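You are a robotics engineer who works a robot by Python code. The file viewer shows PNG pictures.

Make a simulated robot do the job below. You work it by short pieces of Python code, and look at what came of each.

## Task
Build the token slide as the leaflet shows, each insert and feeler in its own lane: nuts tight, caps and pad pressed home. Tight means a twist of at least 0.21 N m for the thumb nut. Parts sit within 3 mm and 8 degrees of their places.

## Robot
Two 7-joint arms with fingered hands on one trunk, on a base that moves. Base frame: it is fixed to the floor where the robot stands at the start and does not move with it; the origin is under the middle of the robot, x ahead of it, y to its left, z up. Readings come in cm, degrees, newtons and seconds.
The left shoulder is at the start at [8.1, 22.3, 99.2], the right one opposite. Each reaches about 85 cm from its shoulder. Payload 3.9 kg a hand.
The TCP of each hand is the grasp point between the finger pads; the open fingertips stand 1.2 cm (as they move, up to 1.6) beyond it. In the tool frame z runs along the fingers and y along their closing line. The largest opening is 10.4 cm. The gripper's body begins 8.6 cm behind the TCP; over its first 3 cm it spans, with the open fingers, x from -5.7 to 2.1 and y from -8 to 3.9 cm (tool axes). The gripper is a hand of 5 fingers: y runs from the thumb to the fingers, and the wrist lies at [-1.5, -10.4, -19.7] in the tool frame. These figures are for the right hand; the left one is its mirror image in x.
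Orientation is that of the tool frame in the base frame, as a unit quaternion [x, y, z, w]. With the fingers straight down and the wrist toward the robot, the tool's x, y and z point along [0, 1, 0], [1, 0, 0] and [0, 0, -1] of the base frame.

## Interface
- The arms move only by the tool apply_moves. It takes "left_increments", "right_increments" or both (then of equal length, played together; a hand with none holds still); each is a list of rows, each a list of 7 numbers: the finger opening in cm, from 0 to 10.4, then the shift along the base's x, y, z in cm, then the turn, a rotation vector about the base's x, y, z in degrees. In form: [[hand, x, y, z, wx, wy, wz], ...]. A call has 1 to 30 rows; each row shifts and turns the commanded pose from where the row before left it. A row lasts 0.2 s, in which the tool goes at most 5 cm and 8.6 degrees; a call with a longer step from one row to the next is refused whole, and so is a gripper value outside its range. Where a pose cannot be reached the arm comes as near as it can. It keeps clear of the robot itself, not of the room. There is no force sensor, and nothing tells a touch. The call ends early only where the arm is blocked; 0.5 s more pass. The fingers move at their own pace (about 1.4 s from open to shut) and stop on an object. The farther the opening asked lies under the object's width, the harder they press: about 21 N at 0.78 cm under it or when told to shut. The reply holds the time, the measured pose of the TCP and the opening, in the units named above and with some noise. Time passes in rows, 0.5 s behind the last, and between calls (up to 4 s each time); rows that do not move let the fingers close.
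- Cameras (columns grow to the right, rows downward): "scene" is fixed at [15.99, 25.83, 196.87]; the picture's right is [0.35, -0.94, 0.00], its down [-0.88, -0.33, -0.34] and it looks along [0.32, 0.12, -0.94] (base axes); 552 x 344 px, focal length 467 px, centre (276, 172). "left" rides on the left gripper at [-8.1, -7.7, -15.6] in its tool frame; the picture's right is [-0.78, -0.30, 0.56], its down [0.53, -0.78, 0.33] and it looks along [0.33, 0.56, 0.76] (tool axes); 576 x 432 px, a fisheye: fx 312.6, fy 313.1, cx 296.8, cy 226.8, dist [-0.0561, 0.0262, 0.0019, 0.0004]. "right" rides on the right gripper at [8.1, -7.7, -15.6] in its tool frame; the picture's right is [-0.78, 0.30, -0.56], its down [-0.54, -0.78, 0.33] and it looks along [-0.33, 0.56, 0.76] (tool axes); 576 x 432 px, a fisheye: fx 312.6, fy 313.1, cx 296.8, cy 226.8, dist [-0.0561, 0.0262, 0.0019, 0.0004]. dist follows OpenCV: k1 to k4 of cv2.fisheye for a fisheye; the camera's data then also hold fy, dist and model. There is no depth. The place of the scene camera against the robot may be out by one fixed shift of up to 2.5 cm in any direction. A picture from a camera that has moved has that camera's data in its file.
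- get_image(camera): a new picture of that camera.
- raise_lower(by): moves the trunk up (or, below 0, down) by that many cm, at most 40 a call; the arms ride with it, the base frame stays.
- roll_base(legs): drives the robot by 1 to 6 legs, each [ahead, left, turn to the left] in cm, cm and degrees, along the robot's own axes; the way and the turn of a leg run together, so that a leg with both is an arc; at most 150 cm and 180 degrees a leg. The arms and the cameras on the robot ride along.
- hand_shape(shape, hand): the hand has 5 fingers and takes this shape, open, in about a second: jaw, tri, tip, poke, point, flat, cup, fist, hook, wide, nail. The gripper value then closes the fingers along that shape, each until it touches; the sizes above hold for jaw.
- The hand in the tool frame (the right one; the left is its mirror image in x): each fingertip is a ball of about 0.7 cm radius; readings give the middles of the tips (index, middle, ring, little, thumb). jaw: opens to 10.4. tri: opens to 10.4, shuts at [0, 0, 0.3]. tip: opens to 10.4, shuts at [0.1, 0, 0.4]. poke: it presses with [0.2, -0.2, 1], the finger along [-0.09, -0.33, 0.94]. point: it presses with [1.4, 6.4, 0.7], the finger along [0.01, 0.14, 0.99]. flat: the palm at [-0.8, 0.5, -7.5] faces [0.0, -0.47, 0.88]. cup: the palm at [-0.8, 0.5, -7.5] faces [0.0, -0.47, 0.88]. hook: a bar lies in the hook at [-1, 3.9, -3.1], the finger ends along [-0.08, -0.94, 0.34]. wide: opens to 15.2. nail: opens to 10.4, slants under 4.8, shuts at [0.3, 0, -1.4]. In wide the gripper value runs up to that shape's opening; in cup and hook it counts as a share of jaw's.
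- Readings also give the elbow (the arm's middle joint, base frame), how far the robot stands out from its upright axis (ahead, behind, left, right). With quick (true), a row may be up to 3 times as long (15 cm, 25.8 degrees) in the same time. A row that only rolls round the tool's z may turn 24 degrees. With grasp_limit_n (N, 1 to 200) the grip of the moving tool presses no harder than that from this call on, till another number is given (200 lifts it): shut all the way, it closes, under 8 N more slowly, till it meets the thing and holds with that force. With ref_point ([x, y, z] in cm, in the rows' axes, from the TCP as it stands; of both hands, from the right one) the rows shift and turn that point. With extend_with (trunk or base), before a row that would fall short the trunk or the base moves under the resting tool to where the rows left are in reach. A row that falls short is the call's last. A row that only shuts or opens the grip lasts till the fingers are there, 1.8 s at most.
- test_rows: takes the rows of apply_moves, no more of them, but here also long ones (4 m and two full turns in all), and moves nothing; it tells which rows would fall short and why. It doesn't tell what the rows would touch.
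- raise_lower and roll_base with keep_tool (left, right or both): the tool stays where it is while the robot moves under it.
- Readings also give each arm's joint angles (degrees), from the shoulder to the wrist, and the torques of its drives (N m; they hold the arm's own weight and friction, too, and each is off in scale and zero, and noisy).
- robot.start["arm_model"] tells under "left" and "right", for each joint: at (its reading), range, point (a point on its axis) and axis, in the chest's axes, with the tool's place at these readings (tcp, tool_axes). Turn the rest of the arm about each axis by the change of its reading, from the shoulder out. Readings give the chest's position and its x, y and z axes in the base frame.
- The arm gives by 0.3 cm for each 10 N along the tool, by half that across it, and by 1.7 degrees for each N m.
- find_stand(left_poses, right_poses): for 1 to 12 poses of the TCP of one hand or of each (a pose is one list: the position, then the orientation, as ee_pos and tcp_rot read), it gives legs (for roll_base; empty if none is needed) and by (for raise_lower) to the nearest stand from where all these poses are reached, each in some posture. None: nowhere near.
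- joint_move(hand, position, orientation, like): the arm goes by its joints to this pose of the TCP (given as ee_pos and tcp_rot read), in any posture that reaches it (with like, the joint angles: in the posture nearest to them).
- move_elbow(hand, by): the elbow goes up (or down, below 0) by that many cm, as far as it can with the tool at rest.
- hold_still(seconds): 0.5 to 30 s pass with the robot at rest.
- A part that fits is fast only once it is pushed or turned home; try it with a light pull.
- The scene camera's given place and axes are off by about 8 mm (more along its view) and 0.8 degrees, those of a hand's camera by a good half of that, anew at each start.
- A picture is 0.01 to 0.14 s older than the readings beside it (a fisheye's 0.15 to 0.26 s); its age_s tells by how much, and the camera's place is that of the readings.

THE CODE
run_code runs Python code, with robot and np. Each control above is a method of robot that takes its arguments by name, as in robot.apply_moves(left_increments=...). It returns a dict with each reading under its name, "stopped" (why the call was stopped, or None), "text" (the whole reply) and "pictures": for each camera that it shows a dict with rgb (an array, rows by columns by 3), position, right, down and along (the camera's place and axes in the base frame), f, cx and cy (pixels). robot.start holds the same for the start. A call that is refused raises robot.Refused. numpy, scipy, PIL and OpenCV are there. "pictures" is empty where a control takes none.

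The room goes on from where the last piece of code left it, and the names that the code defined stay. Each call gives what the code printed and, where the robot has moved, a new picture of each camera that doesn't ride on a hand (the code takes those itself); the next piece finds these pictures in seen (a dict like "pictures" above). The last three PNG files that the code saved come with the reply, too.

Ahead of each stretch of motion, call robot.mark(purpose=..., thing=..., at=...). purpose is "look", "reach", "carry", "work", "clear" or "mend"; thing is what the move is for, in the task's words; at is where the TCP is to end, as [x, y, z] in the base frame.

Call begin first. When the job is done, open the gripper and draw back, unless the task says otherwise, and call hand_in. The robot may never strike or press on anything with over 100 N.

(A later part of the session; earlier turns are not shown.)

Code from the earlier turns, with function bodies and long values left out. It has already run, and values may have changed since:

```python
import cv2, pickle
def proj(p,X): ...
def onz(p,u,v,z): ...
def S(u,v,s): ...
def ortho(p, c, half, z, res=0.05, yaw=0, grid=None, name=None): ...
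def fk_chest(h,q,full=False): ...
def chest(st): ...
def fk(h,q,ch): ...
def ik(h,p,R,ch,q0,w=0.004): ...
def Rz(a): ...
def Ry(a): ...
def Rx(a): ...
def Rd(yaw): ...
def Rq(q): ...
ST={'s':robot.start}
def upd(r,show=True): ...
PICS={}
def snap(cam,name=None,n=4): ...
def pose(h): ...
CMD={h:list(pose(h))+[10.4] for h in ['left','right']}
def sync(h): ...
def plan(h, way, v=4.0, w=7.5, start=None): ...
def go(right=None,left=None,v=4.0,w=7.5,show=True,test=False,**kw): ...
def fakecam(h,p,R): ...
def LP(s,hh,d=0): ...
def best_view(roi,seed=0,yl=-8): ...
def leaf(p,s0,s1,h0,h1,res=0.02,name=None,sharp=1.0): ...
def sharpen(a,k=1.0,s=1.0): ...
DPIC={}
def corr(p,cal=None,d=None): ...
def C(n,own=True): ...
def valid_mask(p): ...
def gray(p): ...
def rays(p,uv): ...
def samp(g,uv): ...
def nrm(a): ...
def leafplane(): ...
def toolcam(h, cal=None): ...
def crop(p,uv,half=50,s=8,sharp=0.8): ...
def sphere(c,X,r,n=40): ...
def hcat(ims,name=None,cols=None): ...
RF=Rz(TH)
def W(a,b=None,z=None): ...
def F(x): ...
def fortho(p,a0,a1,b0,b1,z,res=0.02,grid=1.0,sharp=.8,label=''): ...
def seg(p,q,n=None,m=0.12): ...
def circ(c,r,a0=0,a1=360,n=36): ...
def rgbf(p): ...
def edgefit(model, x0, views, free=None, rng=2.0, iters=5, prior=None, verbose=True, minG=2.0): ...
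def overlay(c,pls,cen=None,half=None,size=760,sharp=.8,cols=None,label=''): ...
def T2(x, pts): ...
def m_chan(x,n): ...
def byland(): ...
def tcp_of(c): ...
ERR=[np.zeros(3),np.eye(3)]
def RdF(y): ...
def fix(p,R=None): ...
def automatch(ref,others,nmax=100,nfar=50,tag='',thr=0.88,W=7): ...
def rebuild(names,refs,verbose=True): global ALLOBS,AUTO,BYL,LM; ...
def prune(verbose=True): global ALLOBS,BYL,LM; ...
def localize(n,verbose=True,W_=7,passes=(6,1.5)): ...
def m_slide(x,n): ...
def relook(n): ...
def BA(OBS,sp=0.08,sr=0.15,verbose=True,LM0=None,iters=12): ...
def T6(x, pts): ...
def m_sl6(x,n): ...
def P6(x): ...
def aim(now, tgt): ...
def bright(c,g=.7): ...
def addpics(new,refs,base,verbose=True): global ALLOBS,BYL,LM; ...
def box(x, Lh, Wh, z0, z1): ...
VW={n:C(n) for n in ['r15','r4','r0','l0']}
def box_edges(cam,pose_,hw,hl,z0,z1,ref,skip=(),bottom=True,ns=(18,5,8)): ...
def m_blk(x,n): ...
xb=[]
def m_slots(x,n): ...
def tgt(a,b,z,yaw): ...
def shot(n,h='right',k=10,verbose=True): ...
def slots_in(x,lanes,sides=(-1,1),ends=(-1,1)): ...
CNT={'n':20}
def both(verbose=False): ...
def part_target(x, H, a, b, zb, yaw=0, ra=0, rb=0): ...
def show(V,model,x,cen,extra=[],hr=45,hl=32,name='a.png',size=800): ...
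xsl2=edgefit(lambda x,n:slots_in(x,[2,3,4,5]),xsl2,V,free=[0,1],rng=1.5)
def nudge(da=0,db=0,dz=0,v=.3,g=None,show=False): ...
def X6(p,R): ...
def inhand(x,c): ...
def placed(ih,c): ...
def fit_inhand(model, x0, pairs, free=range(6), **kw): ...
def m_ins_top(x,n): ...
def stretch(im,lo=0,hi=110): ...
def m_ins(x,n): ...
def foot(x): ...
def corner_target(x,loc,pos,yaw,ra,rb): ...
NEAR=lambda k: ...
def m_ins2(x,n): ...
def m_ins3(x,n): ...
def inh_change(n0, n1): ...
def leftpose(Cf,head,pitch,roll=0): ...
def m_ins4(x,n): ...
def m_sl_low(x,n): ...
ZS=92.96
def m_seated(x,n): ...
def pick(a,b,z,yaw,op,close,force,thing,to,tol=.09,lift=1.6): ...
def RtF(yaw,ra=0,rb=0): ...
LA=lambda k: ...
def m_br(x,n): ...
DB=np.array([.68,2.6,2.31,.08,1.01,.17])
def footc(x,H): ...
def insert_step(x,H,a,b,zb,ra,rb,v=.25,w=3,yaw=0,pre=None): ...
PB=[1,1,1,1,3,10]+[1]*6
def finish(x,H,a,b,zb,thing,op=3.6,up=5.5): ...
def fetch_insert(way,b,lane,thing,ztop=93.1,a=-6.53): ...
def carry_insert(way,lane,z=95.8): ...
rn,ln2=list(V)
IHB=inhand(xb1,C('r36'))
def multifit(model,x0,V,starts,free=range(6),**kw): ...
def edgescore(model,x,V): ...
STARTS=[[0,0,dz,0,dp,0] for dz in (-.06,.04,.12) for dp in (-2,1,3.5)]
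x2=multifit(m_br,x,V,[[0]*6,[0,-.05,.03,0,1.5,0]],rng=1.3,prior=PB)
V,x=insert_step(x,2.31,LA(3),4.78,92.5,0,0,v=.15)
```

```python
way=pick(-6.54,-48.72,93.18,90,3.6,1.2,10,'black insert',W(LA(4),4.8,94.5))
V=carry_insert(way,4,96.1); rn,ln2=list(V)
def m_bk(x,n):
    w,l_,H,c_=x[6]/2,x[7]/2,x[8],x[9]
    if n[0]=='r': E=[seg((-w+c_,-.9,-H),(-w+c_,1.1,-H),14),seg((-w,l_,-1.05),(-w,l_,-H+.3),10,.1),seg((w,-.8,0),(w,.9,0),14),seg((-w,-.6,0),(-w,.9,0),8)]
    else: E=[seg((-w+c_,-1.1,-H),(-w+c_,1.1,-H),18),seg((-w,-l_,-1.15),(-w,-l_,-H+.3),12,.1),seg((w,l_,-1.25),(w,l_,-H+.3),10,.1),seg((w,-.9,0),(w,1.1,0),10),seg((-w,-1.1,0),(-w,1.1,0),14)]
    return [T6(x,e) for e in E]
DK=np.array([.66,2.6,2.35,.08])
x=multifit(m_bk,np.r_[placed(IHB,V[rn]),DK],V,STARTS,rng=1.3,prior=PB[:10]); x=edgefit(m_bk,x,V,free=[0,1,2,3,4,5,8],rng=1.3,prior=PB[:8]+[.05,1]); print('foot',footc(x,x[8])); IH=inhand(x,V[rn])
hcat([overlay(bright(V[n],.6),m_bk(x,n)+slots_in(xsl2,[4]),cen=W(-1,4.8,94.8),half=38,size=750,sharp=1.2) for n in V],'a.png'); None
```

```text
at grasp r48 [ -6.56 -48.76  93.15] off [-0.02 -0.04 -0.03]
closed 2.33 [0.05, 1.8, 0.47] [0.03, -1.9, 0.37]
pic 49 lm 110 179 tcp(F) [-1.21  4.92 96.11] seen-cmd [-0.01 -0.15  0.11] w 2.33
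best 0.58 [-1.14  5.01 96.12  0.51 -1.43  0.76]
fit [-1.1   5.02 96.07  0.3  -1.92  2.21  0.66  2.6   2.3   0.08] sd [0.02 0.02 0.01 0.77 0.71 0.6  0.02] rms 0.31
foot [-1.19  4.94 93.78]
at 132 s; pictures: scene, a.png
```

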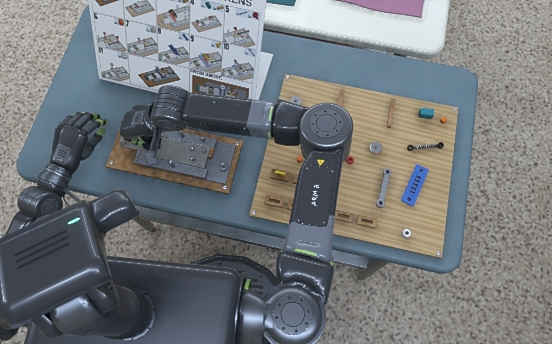

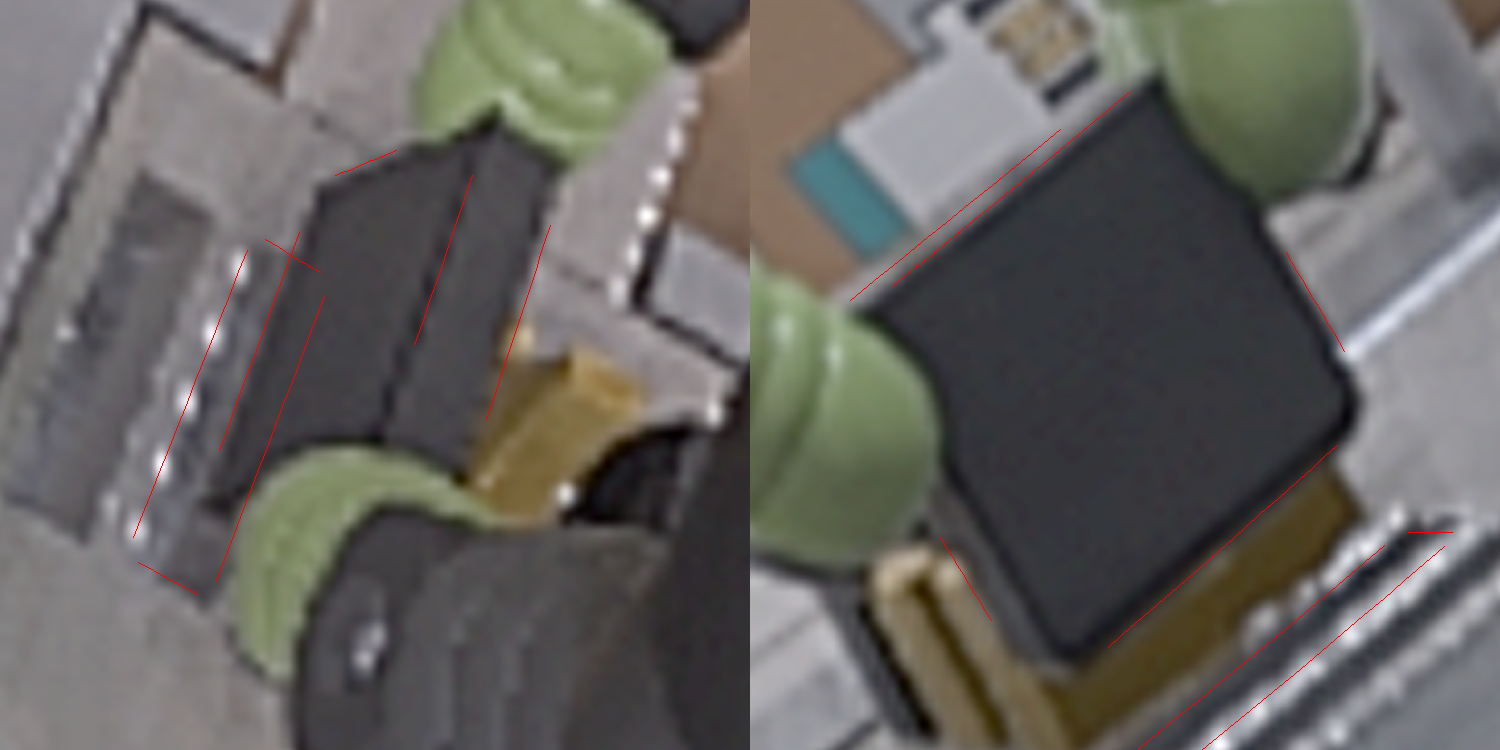

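```python
def seat(x,H,a,b,thing,zs=ZS,zend=92.15,model=None,op=3.6):
    global IH
    V,x=insert_step(x,H,a,b,zs+.25,-1,0,v=.4); l0=(RF.T@ERR[0])[2]
    V,x=insert_step(x,H,a,b,zs-.22,-1,0,v=.15,pre=.42); l1=(RF.T@ERR[0])[2]
    if l1-l0>.13: print('load at entry'); return None,V,x
    V,x=insert_step(x,H,a,b,max(zs-.45,zend),0,0,v=.15); l2=(RF.T@ERR[0])[2]
    if l2-l0>.14: print('load after entry'); return None,V,x
    return finish(x,H,a,b,zend,thing,op),V,x
way,V,x=seat(x,x[8],LA(4),4.78,'black insert')
if way:
    c=fetch_insert(way,-37.72,5,'brass insert')
    l=shot('l_chk','left',verbose=False); hcat([fortho(bright(c),-8,-5,-40,-35.5,93.1,0.008,grid=.5),crop(bright(l),proj(l,W(0,4.8,94)),36,8.3)[0]],'a.png')
else: show(V,m_bk,x,W(-1,4.8,94.2))
```

```text
pic 50 lm 108 171 tcp(F) [-1.17  4.74 95.6 ] seen-cmd [ 0.   -0.12  0.17] w 2.33
foot [-1.06  4.81 93.27] angles [-0.25 -0.83  0.15]
pic 51 lm 99 164 tcp(F) [-1.1   4.71 95.04] seen-cmd [ 0.08 -0.13  0.13] w 2.33
foot [-0.99  4.75 92.7 ] angles [ 0.24 -1.41  0.06]
pic 52 lm 103 160 tcp(F) [-1.19  4.68 94.8 ] seen-cmd [ 0.07 -0.13  0.1 ] w 2.34
foot [-1.07  4.79 92.47] angles [-0.24  0.15 -0.12]
pic 53 lm 100 168 tcp(F) [-1.25  4.75 94.47] seen-cmd [-0.01 -0.07  0.08] w 2.34
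hover r54 [ -6.41 -37.6   96.68]
at 144 s; pictures: scene, a.png
```

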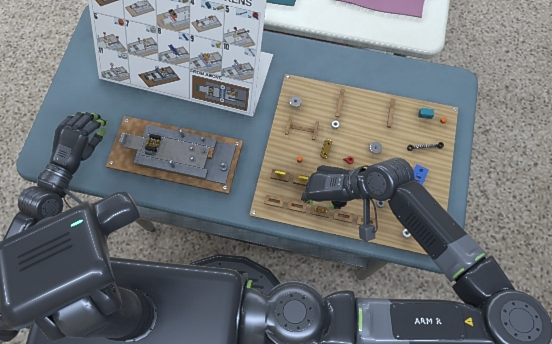

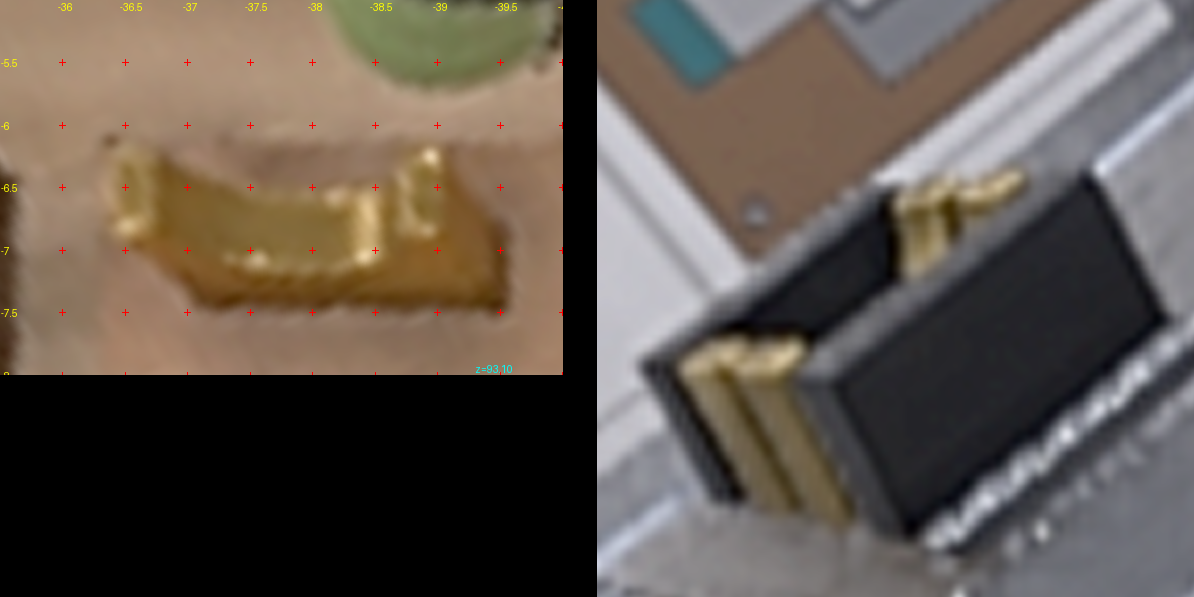

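```python
way=pick(-6.53,-37.72,93.1,90,3.6,1.2,10,'brass insert',W(LA(5),4.8,94.5))
V=carry_insert(way,5,96.0); rn,ln2=list(V)
x=multifit(m_br,np.r_[placed(IHB,V[rn]),DB],V,STARTS,rng=1.3,prior=PB); print('foot',footc(x,2.31)); IH=inhand(x,V[rn])
hcat([overlay(bright(V[n]),m_br(x,n)+slots_in(xsl2,[5]),cen=W(-2,4.8,94.8),half=40,size=700,sharp=1.2) for n in V],'a.png'); None
```

```text
at grasp r55 [ -6.64 -37.72  93.11] off [-0.11 -0.    0.01]
closed 2.47 [-0.02, 1.77, 0.32] [-0.01, -1.91, 0.21]
pic 56 lm 103 166 tcp(F) [-2.19  4.97 96.09] seen-cmd [ 0.06 -0.1   0.19] w 2.36
best 0.59 [-2.14  5.09 96.04 -1.07 -0.89 -0.48]
foot [-2.13  5.05 93.73]
at 152 s; pictures: scene, a.png
```

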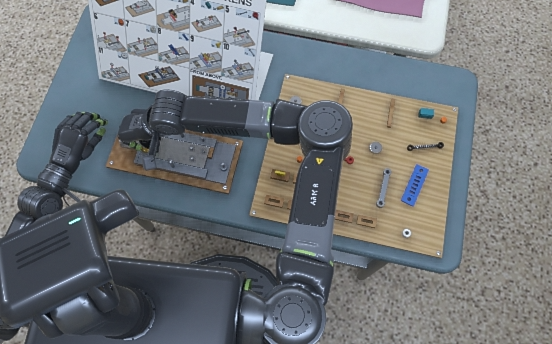

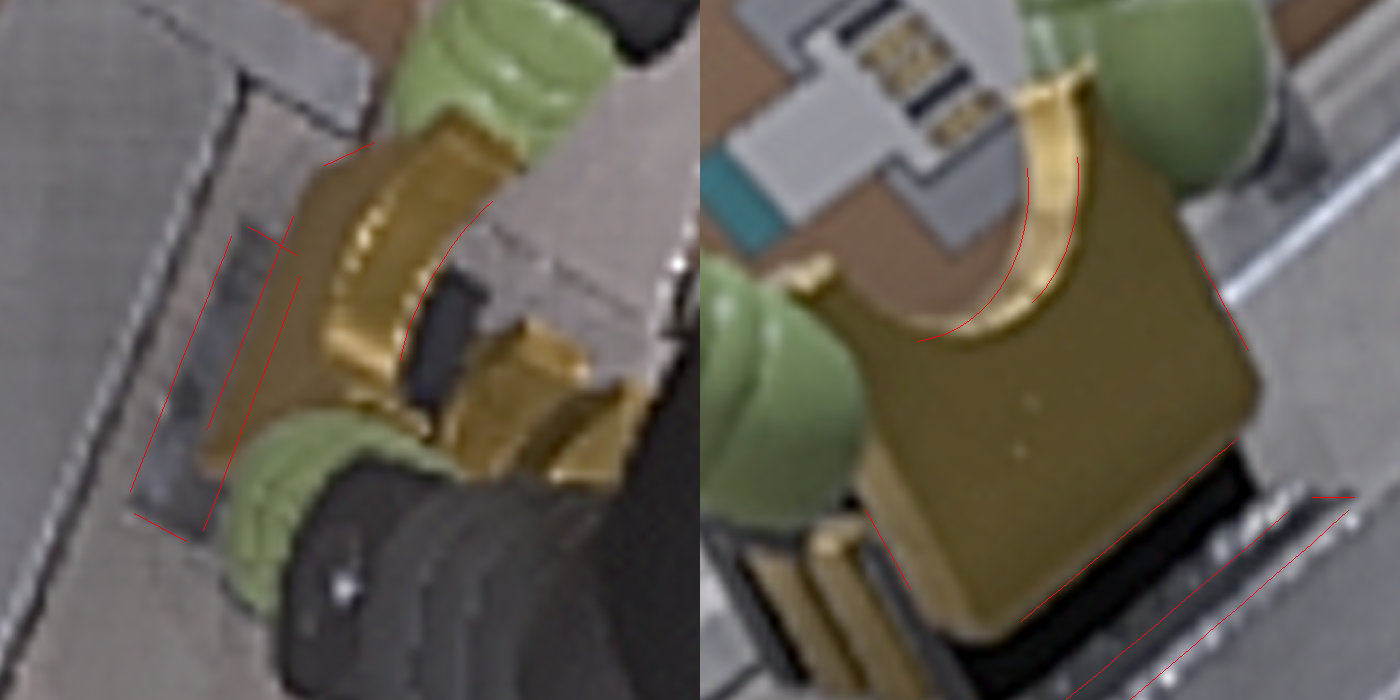

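```python
way,V,x=seat(x,2.31,LA(5),4.78,'brass insert')
if way:
    go(right=way,show=False); V=both(); rn,ln2=list(V)
    hcat([crop(bright(V[n]),proj(V[n],W(0,8,94)),75,5.5)[0] for n in V],'a.png')
    print(F([79.3,9.2,92]))
    hcat([fortho(bright(C(n)),22,28,-66,-56,92.2,0.0125,grid=1,label=n) for n in ['r5','r6','r0','l0']],'b.png',2)
else: show(V,m_br,x,W(-2,4.8,94.2))
```

```text
pic 57 lm 107 159 tcp(F) [-2.12  4.67 95.56] seen-cmd [ 0.1  -0.13  0.18] w 2.22
foot [-2.07  4.75 93.2 ] angles [-0.07 -1.06  0.04]
pic 58 lm 97 165 tcp(F) [-2.16  4.75 95.08] seen-cmd [ 0.1  -0.08  0.17] w 2.25
foot [-2.12  4.83 92.72] angles [-0.11 -1.08  0.02]
pic 59 lm 95 159 tcp(F) [-2.18  4.67 94.86] seen-cmd [ 0.07 -0.07  0.16] w 2.24
foot [-2.14  4.8  92.51] angles [-0.09  0.22 -0.05]
pic 60 lm 88 161 tcp(F) [-2.14  4.68 94.44] seen-cmd [ 0.09 -0.05  0.1 ] w 2.24
pic 61 lm 115 228 tcp(F) [ -2.16   4.67 100.  ] seen-cmd [ 0.06 -0.06  0.16] w 3.64
[ 24.77 -59.59  92.  ]
at 161 s; pictures: scene, a.png, b.png
```

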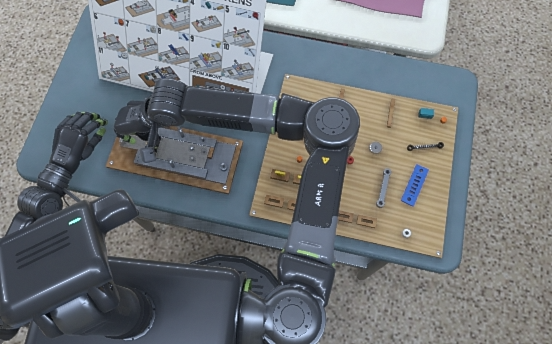

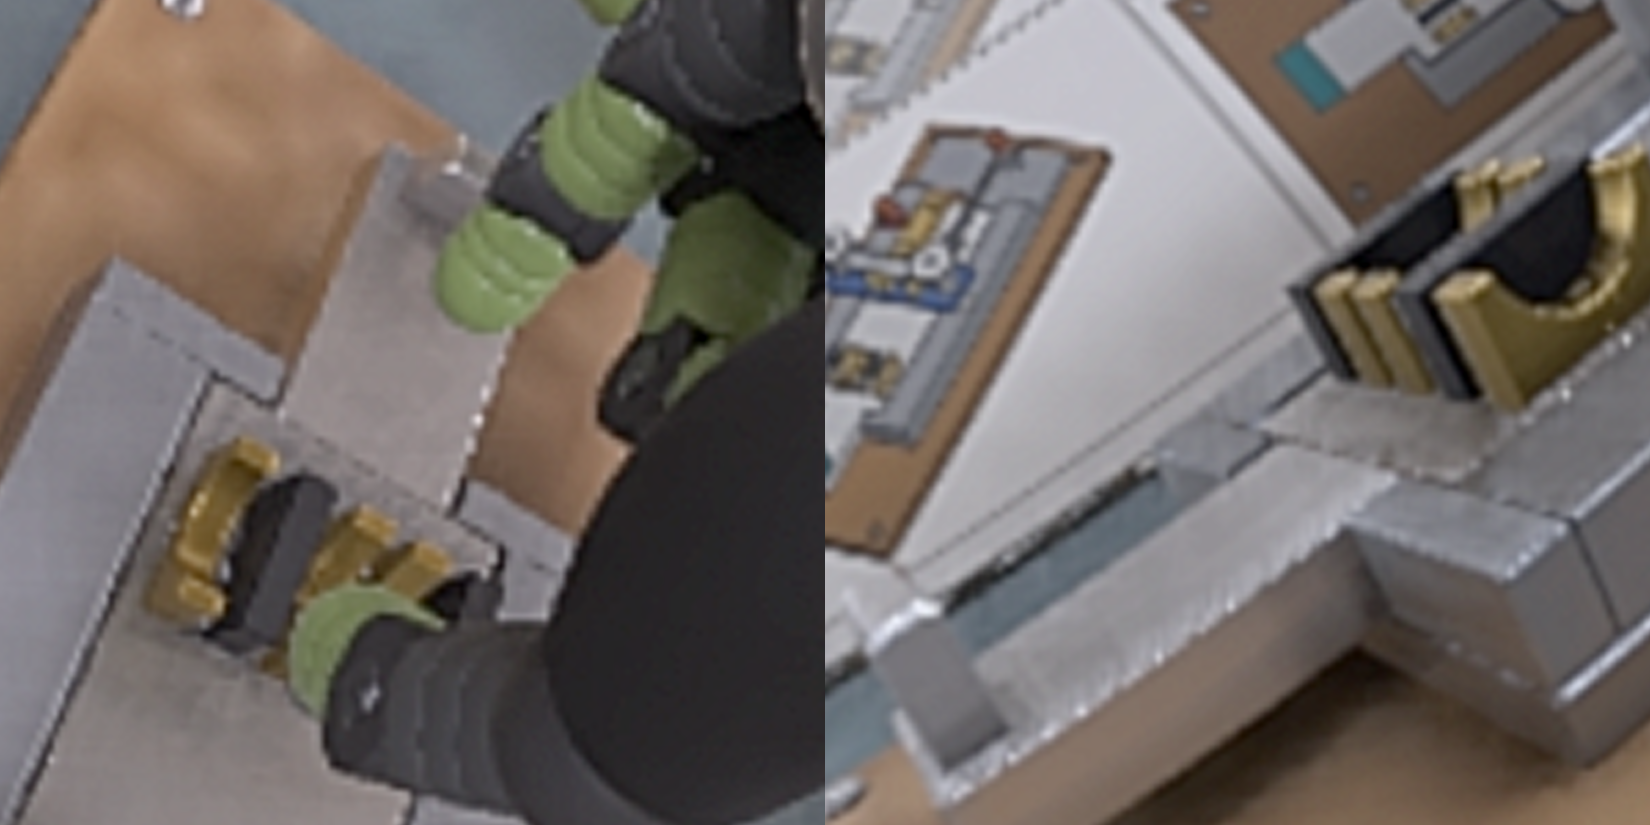

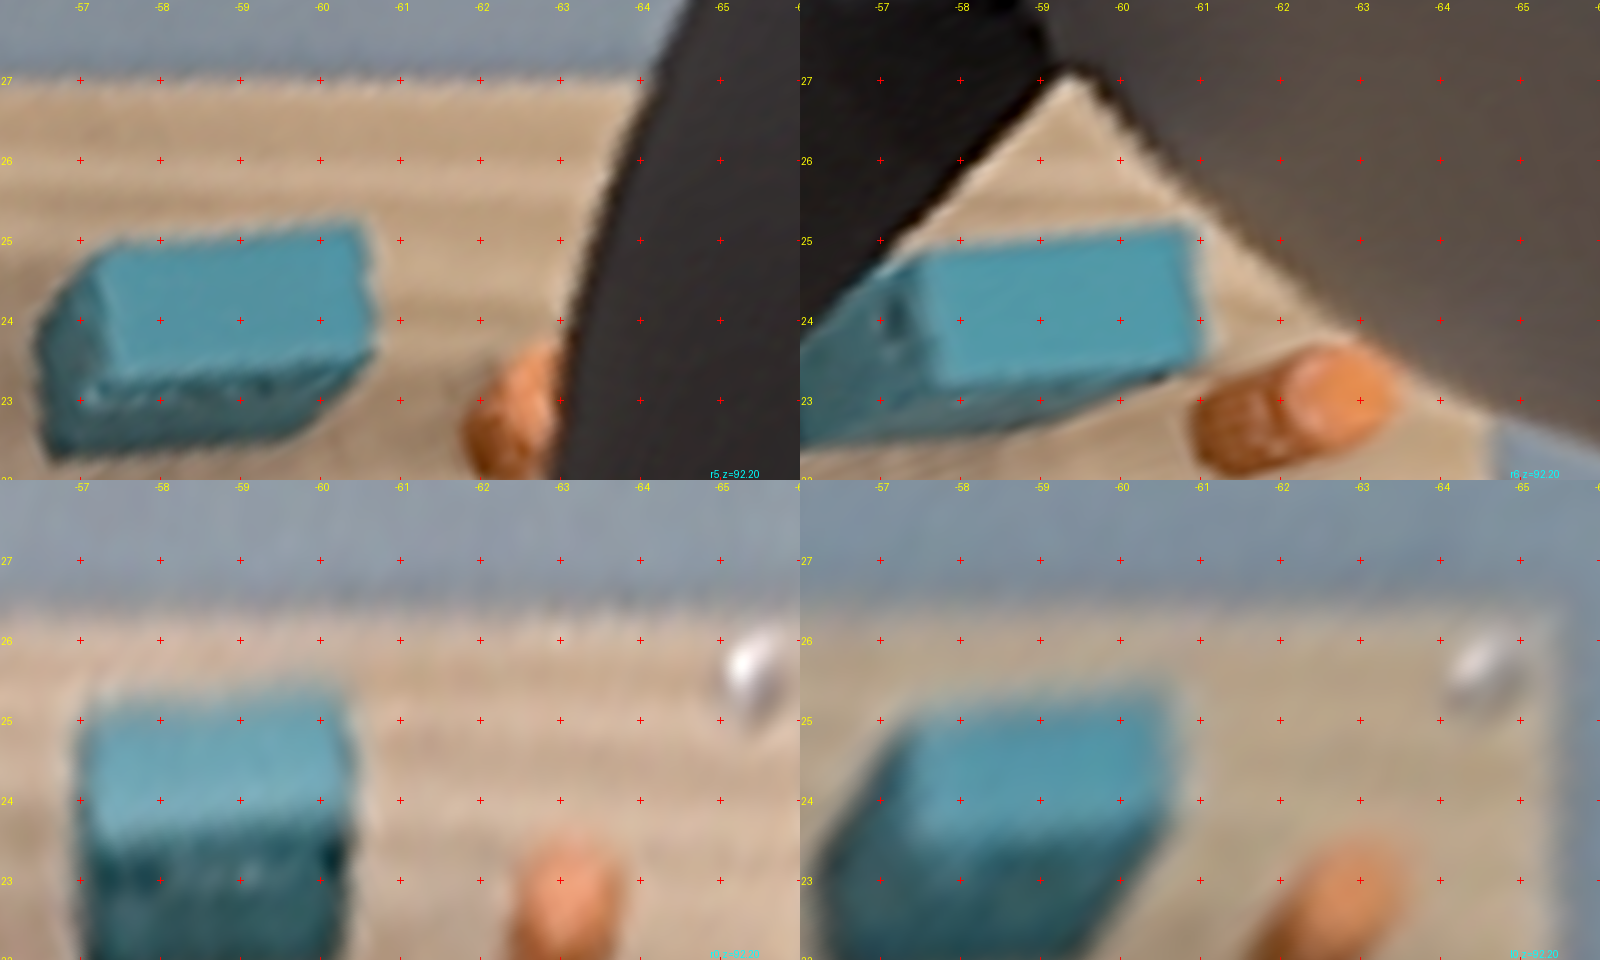

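```python
VT={n:C(n) for n in ['r14','l10','l61','r20','l20']}
def m_tab(x,n):
    a,b,z,hw,hl,zb=x; P_=[a,b,z,0,0,0]
    if n=='r14': E=[seg((-hw,hl,-.1),(hw,hl,-.1),14),seg((-hw,-hl,zb),(hw,-hl,zb),14),seg((hw,-hl,-.1),(hw,hl,-.1),5),seg((hw,-hl,-.15),(hw,-hl,zb),6),seg((-hw,hl,-.15),(-hw,hl,zb),6)]
    elif n=='r20': E=[seg((-hw,hl,-.15),(-hw,hl,zb),6),seg((-hw,-hl,zb),(-hw,hl,zb),5),seg((-hw,-hl,zb),(0,-hl,zb),6)]
    elif n=='l61': E=[seg((-hw,hl,-.15),(-hw,hl,zb),8),seg((-hw,-hl,-.15),(-hw,-hl,zb),8),seg((-hw,-hl,zb),(-hw,hl,zb),5),seg((hw,-hl,0),(hw,hl,0),5)]
    else: E=[seg((hw,hl,-.15),(hw,hl,zb),8),seg((-hw,-hl,-.15),(-hw,-hl,zb),8),seg((-hw,-hl,0),(hw,-hl,0),12),seg((-hw,-hl,zb),(-hw,hl,zb),5),seg((-hw,hl,zb),(hw,hl,zb),12)]
    return [T6(P_,e) for e in E]
xt=edgefit(m_tab,[0,12.05,94.3,1.2,.33,-1.35],VT,rng=2.5)
ims=[overlay(bright(VT[n]),m_tab(xt,n),cen=W(0,12,93.7),half=28,size=440,label=n) for n in VT]
VW={n:C(n) for n in ['r5','r6','r0','l0']}; REF=[24.1,-58.8,92.6,7]
def m_pad(x,n):
    E=box_edges(VW[n],[x[0],x[1],x[2],x[3],0,0],x[4]/2,x[5]/2,-x[6],0,REF); return E[:4] if n=='r6' else E
xp=edgefit(m_pad,REF+[1.65,3.3,1.8],VW,rng=2.5)
ims+=[overlay(bright(VW[n]),m_pad(xp,n),half=28,size=440,label=n) for n in ['r5','r6','r0']]
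hcat(ims,'a.png',4); None
```

```text
fit [-0.05 12.23 94.45  1.23  0.4  -1.44] sd [0.01 0.01 0.02 0.01 0.01 0.03] rms 0.43
fit [ 23.91 -58.68  92.75   4.84   1.68   3.34   2.05] sd [0.02 0.01 0.03 0.4  0.01 0.02 0.03] rms 0.28
at 161 s; pictures: a.png
```

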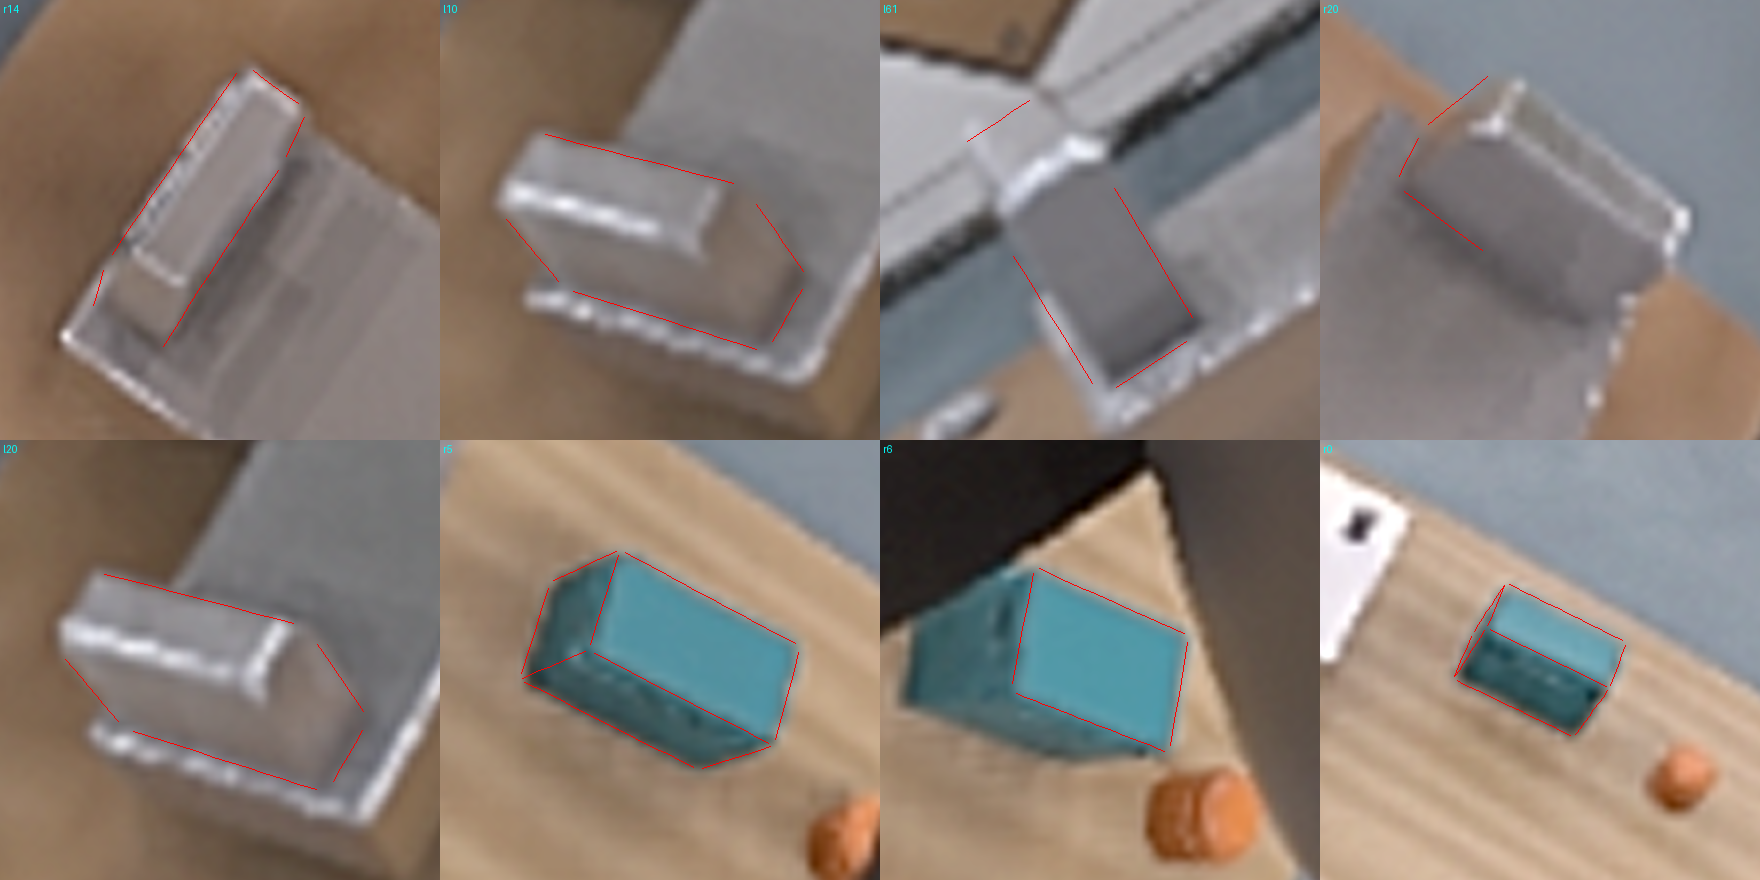

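```python
robot.mark(purpose='reach',thing='pad',at=list(W(23.91,-58.68,92.6)))
upd(robot.hand_shape(shape='tri',hand='right'),False); CMD['right'][2]=10.4
ERR[0]=RF@[.08,-.05,.1]; p_,R_=tgt(23.91,-58.68,97,4.8)
pL,RL=leftpose((-17.5,20,98.8),-10,55,0)
way=[(W(4,-22,102.5),RdF(55),3.2,4.5),(p_+[0,0,1.5],R_,None,4.5),(p_,R_,None,1.5)]
go(right=way,test=True)
go(right=way,left=[(pL,RL,None,2)])
k=CNT['n']; CNT['n']+=1; c=shot('r%d'%k); print(ST['s']['right_fingertips'])
VW['rx']=c; xp2=edgefit(m_pad,xp,{n:VW[n] for n in ['rx','r5','r0','r6']},rng=2)
overlay(bright(c),m_pad(xp2,'rx'),half=70,size=800).save('a.png')
```

```text
18 rows: every row is in reach
right fingertips at the last pose, as now bent (base frame): [[83.7, 12.2, 96.8], [84.0, 10.5, 96.7], [78.1, 7.5, 102.7], [78.2, 6.4, 103.3], [72.5, 8.8, 96.8]]
right t 166.9 pos [78.17  9.98 97.07] err [-0.06 -0.04  0.17] roterr [ 0.45 -0.24 -0.03] w 3.19 q [ 87.  70. -95.  73.  87. -44.   7.] elb [ 39.  -1. 122.]
left t 166.9 pos [44.04 89.81 96.25] err [-0.01  0.08  0.09] roterr [-0.22 -0.12  0.13] w 0.89 q [-32.  59.   5. 116.  63.  16. -10.] elb [ -7.  93. 107.]
r62 landmarks 205 near 12 med 0.25 d [-0.02 -0.05 -0.07 -0.05 -0.02  0.03] sd [0.01 0.01 0.02]
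 tcp(F) [ 23.72 -58.56  97.18] yaw(F) 5.15 z axis(F) [0.3 0. ] seen-cmd [-0.12  0.06  0.28] [ 0.3  -0.24 -0.03] seen-read [-0.05  0.12  0.11]
[[0.89, 2.3, 0.35], [-0.87, 2.27, 0.38], [-2.54, -0.74, -5.48], [-3.59, -0.82, -6.25], [-0.06, -2.41, 0.32]]
fit [ 23.94 -58.72  92.74   5.12   1.68   3.33   2.08] sd [0.01 0.01 0.03 0.29 0.01 0.02 0.03] rms 0.29
at 167 s; pictures: scene, a.png
```

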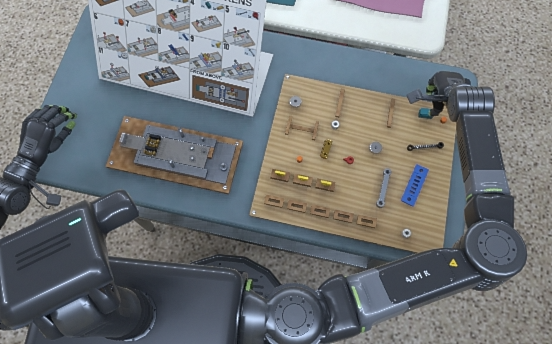

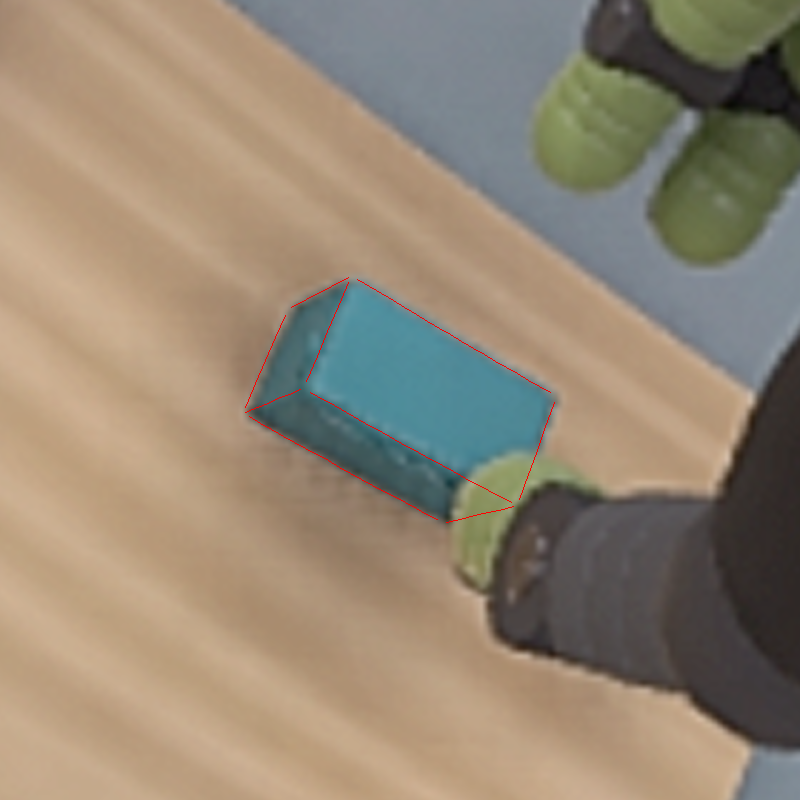

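```python
way=pick(23.94,-58.72,92.55,5.1,3.0,0.6,14,'pad',W(0,12.2,95.3),tol=.15)
ERR[0]=RF@[.08,-.1,.12]; ERR[1]=np.eye(3); hov,Rh=tgt(-.02,12.2,97.1,90)
way+=[(W(20,-52,99),RdF(12),None,4.5),(W(4,-22,102.5),RdF(55),None,4.5),(W(0,6,102),Rh,None,4.5),(hov+[0,0,2],Rh,None,3.5),(hov,Rh,None,1.2)]
go(right=way,show=False)
V=both(); rn,ln2=list(V); t,R=tcp_of(V[rn])
def m_padh(x,n):   # long axis along a
    hl,hw,H=x[7]/2,x[6]/2,x[8]
    if n[0]=='r': E=[seg((-hl,-hw,0),(-hl,hw,0),10),seg((-hl,-hw,-H),(-hl,hw,-H),10),seg((-hl,hw,0),(-hl,hw,-H),10,.2),seg((-hl,-hw,0),(-hl,-hw,-H),10,.2),seg((-hl,-hw,-H),(-.8,-hw,-H),5),seg((hl,-.4,0),(hl,hw,0),6),seg((-hl,-hw,0),(-.7,-hw,0),5)]
    else: E=[seg((-hl,-hw,0),(-hl,hw,0),10),seg((-hl,-hw,-H),(-hl,hw,-H),10),seg((-hl,-hw,0),(-hl,-hw,-H),10,.2),seg((-hl,hw,-H),(hl,hw,-H),14),seg((hl,hw,-1.4),(hl,hw,-H),5,.1)]
    return [T6(x,e) for e in E]
x=multifit(m_padh,np.r_[F(t)+[0,.1,.2],0,0,0,1.68,3.33,2.05],V,[[0,db,dz,0,0,0] for db in (-.1,.05) for dz in (-.1,.1)],rng=2,prior=[1,1,1,3,3,3,1,1,1]); print(footc(x,2.05))
hcat([overlay(bright(V[n]),m_padh(x,n)+m_tab(xt,'l10'),cen=W(0,12.2,95.5),half=50,size=800,sharp=1.2) for n in V],'a.png'); None
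```

```text
at grasp r63 [ 23.96 -58.68  92.64] off [0.02 0.04 0.09]
closed 0.64 [0.89, 1.06, 0.4] [-0.07, -1.13, 0.25]
pic 64 lm 99 141 tcp(F) [-0.11 12.07 97.21] seen-cmd [-0.01 -0.23  0.23] w 0.58
best 0.42 [-0.18 12.03 97.65  1.4   3.96 -2.19]
[-0.11 12.17 95.6 ]
at 178 s; pictures: scene, a.png
```

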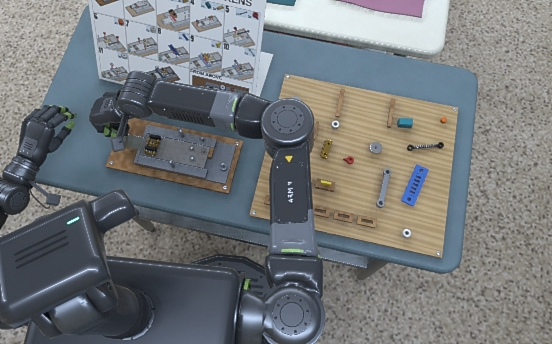

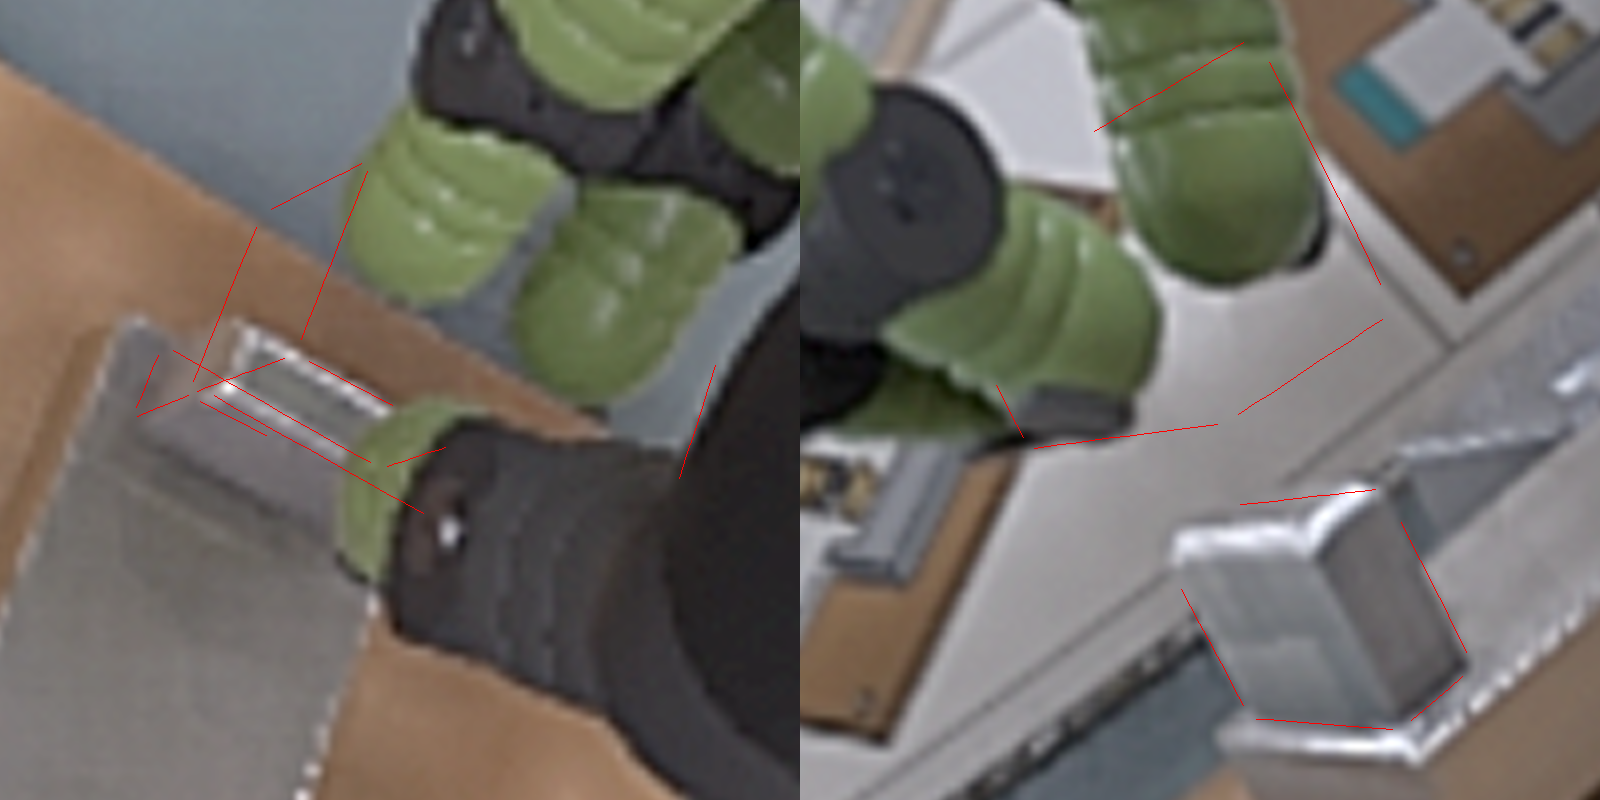

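```python
s=snap('scene','s4',16); DPIC['s4']=np.zeros(6); s=C('s4')
print(F(onz(s,405,122,92.3)))
c=C('r63'); VW['rx']=c; t,R=tcp_of(c); tips=np.array(PICS['r63']['st']['right_fingertips'],float); print(tips)
hcat([fortho(s,16,28,-66,-48,92.3,0.02,grid=1),overlay(bright(c),m_pad(xp2,'rx')+[sphere(c,x,.68) for x in tips[[0,1,4]]@R.T+t],cen=t,half=55,size=750)],'a.png'); None
```

```text
[ 19.97 -53.91  92.3 ]
[[ 0.89  2.25  0.35]
 [-0.94  2.21  0.41]
 [-2.54 -0.74 -5.48]
 [-3.59 -0.82 -6.25]
 [-0.03 -2.27  0.3 ]]
at 178 s; pictures: a.png
```

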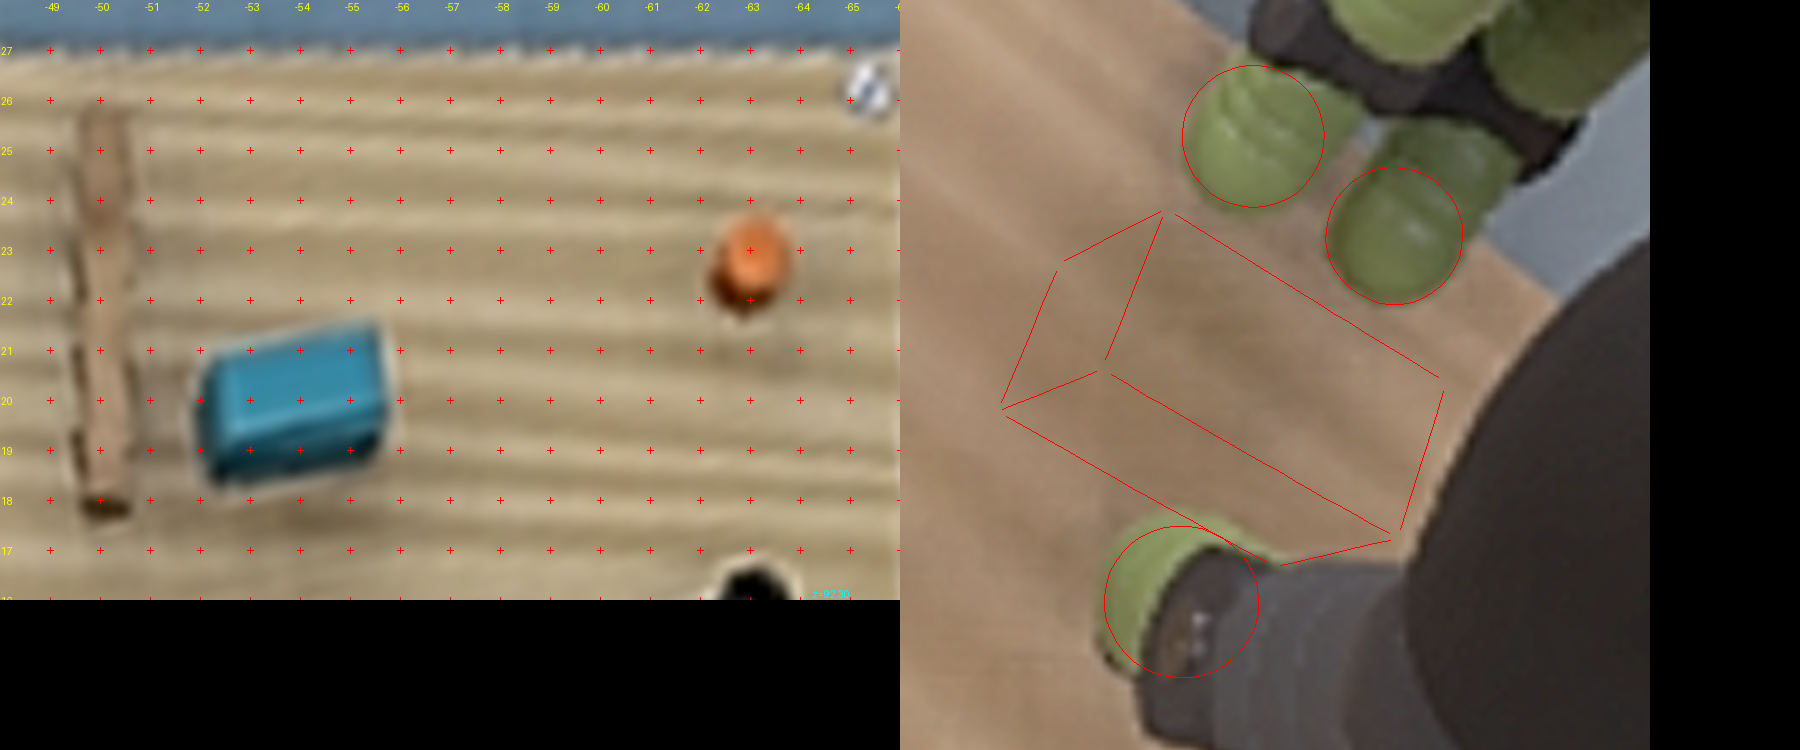

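```python
hcat([crop(PICS[n],(260,270),160,2.6)[0] for n in ['r62','r63']],'a.png'); print([k for k in PICS if k.startswith('r6')], PICS['r62']['st']['clock'],PICS['r63']['st']['clock'])
```

```text
['r6', 'r60', 'r61', 'r62', 'r63', 'r64'] 167.4 169.2
at 178 s; pictures: a.png
```

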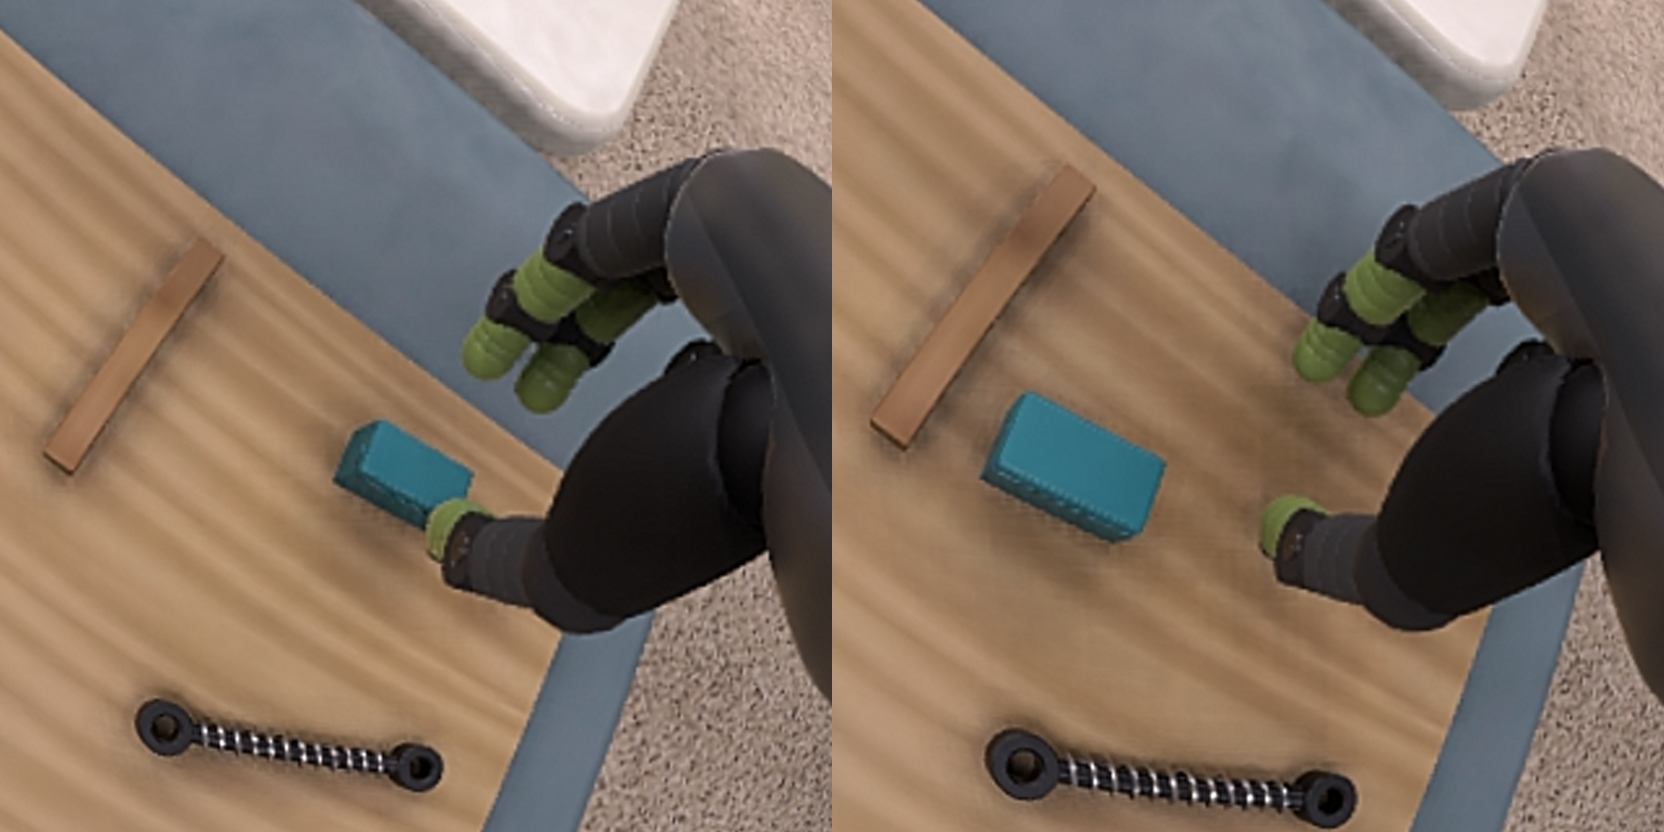

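```python
VW['rx']=C('r63'); REF=[20.0,-53.9,92.74,12]
xp3=edgefit(m_pad,REF+[1.68,3.33,2.05],{'rx':VW['rx']},free=[0,1,3],rng=5); xp3=edgefit(m_pad,xp3,{'rx':VW['rx']},free=[0,1,3],rng=2)
robot.mark(purpose='mend',thing='pad',at=list(W(xp3[0],xp3[1],92.6)))
ERR[0]=RF@[-.1,.05,.25]; ERR[1]=np.eye(3); p_,R_=tgt(xp3[0],xp3[1],96,xp3[3])
go(right=[(W(0,8,101.5),RdF(90),3.2,3),(W(4,-22,102.5),RdF(55),3.2,4.5),(p_+[0,0,1.5],R_,None,4.5),(p_,R_,None,1.5)],show=False)
def rshot(verbose=False):
    k=CNT['n']; CNT['n']+=1; c=shot('r%d'%k,verbose=verbose); print('r%d'%k,'lm',len(c.get('obs',[])),'tcp',F(tcp_of(c)[0]),'seen-cmd',RF.T@ERR[0],'w',ST['s']['right_grip_width']); return c
def descend(a,b,z,yaw,op,R=None):
    p_,R_=fix(W(a,b,z),RdF(yaw) if R is None else R); go(right=[(p_+[0,0,1.2],R_,op,3.2),(p_,R_,op,1.2)],show=False); c=rshot(); print(' off',F(tcp_of(c)[0])-[a,b,z]); return c
c=rshot(); VW['rx']=c; xp4=edgefit(m_pad,xp3,{'rx':c},free=[0,1,3],rng=2); print(edgescore(m_pad,xp4,{'rx':c}))
ims=[overlay(bright(c),m_pad(xp4,'rx'),half=60,size=600)]
if edgescore(m_pad,xp4,{'rx':c})>.4:
    c=descend(xp4[0],xp4[1],92.55,xp4[3],3.0); VW['rx']=c; ims.append(overlay(bright(c),m_pad(xp4,'rx'),half=60,size=600))
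hcat(ims,'a.png'); None
```

```text
fit [ 20.14 -53.92  92.74   8.42   1.68   3.33   2.05] sd [0.01 0.01 0.32] rms 0.48
fit [ 20.14 -53.91  92.74   8.47   1.68   3.33   2.05] sd [0.01 0.01 0.33] rms 0.46
r65 lm 206 tcp [ 20.18 -53.95  96.1 ] seen-cmd [-0.06  0.02  0.35] w 3.09
fit [ 20.14 -53.9   92.74   9.3    1.68   3.33   2.05] sd [0.01 0.01 0.4 ] rms 0.32
0.54348725
r66 lm 170 tcp [ 20.13 -53.79  92.52] seen-cmd [-0.08  0.13  0.31] w 2.96
 off [-0.02  0.11 -0.03]
at 185 s; pictures: scene, a.png
```

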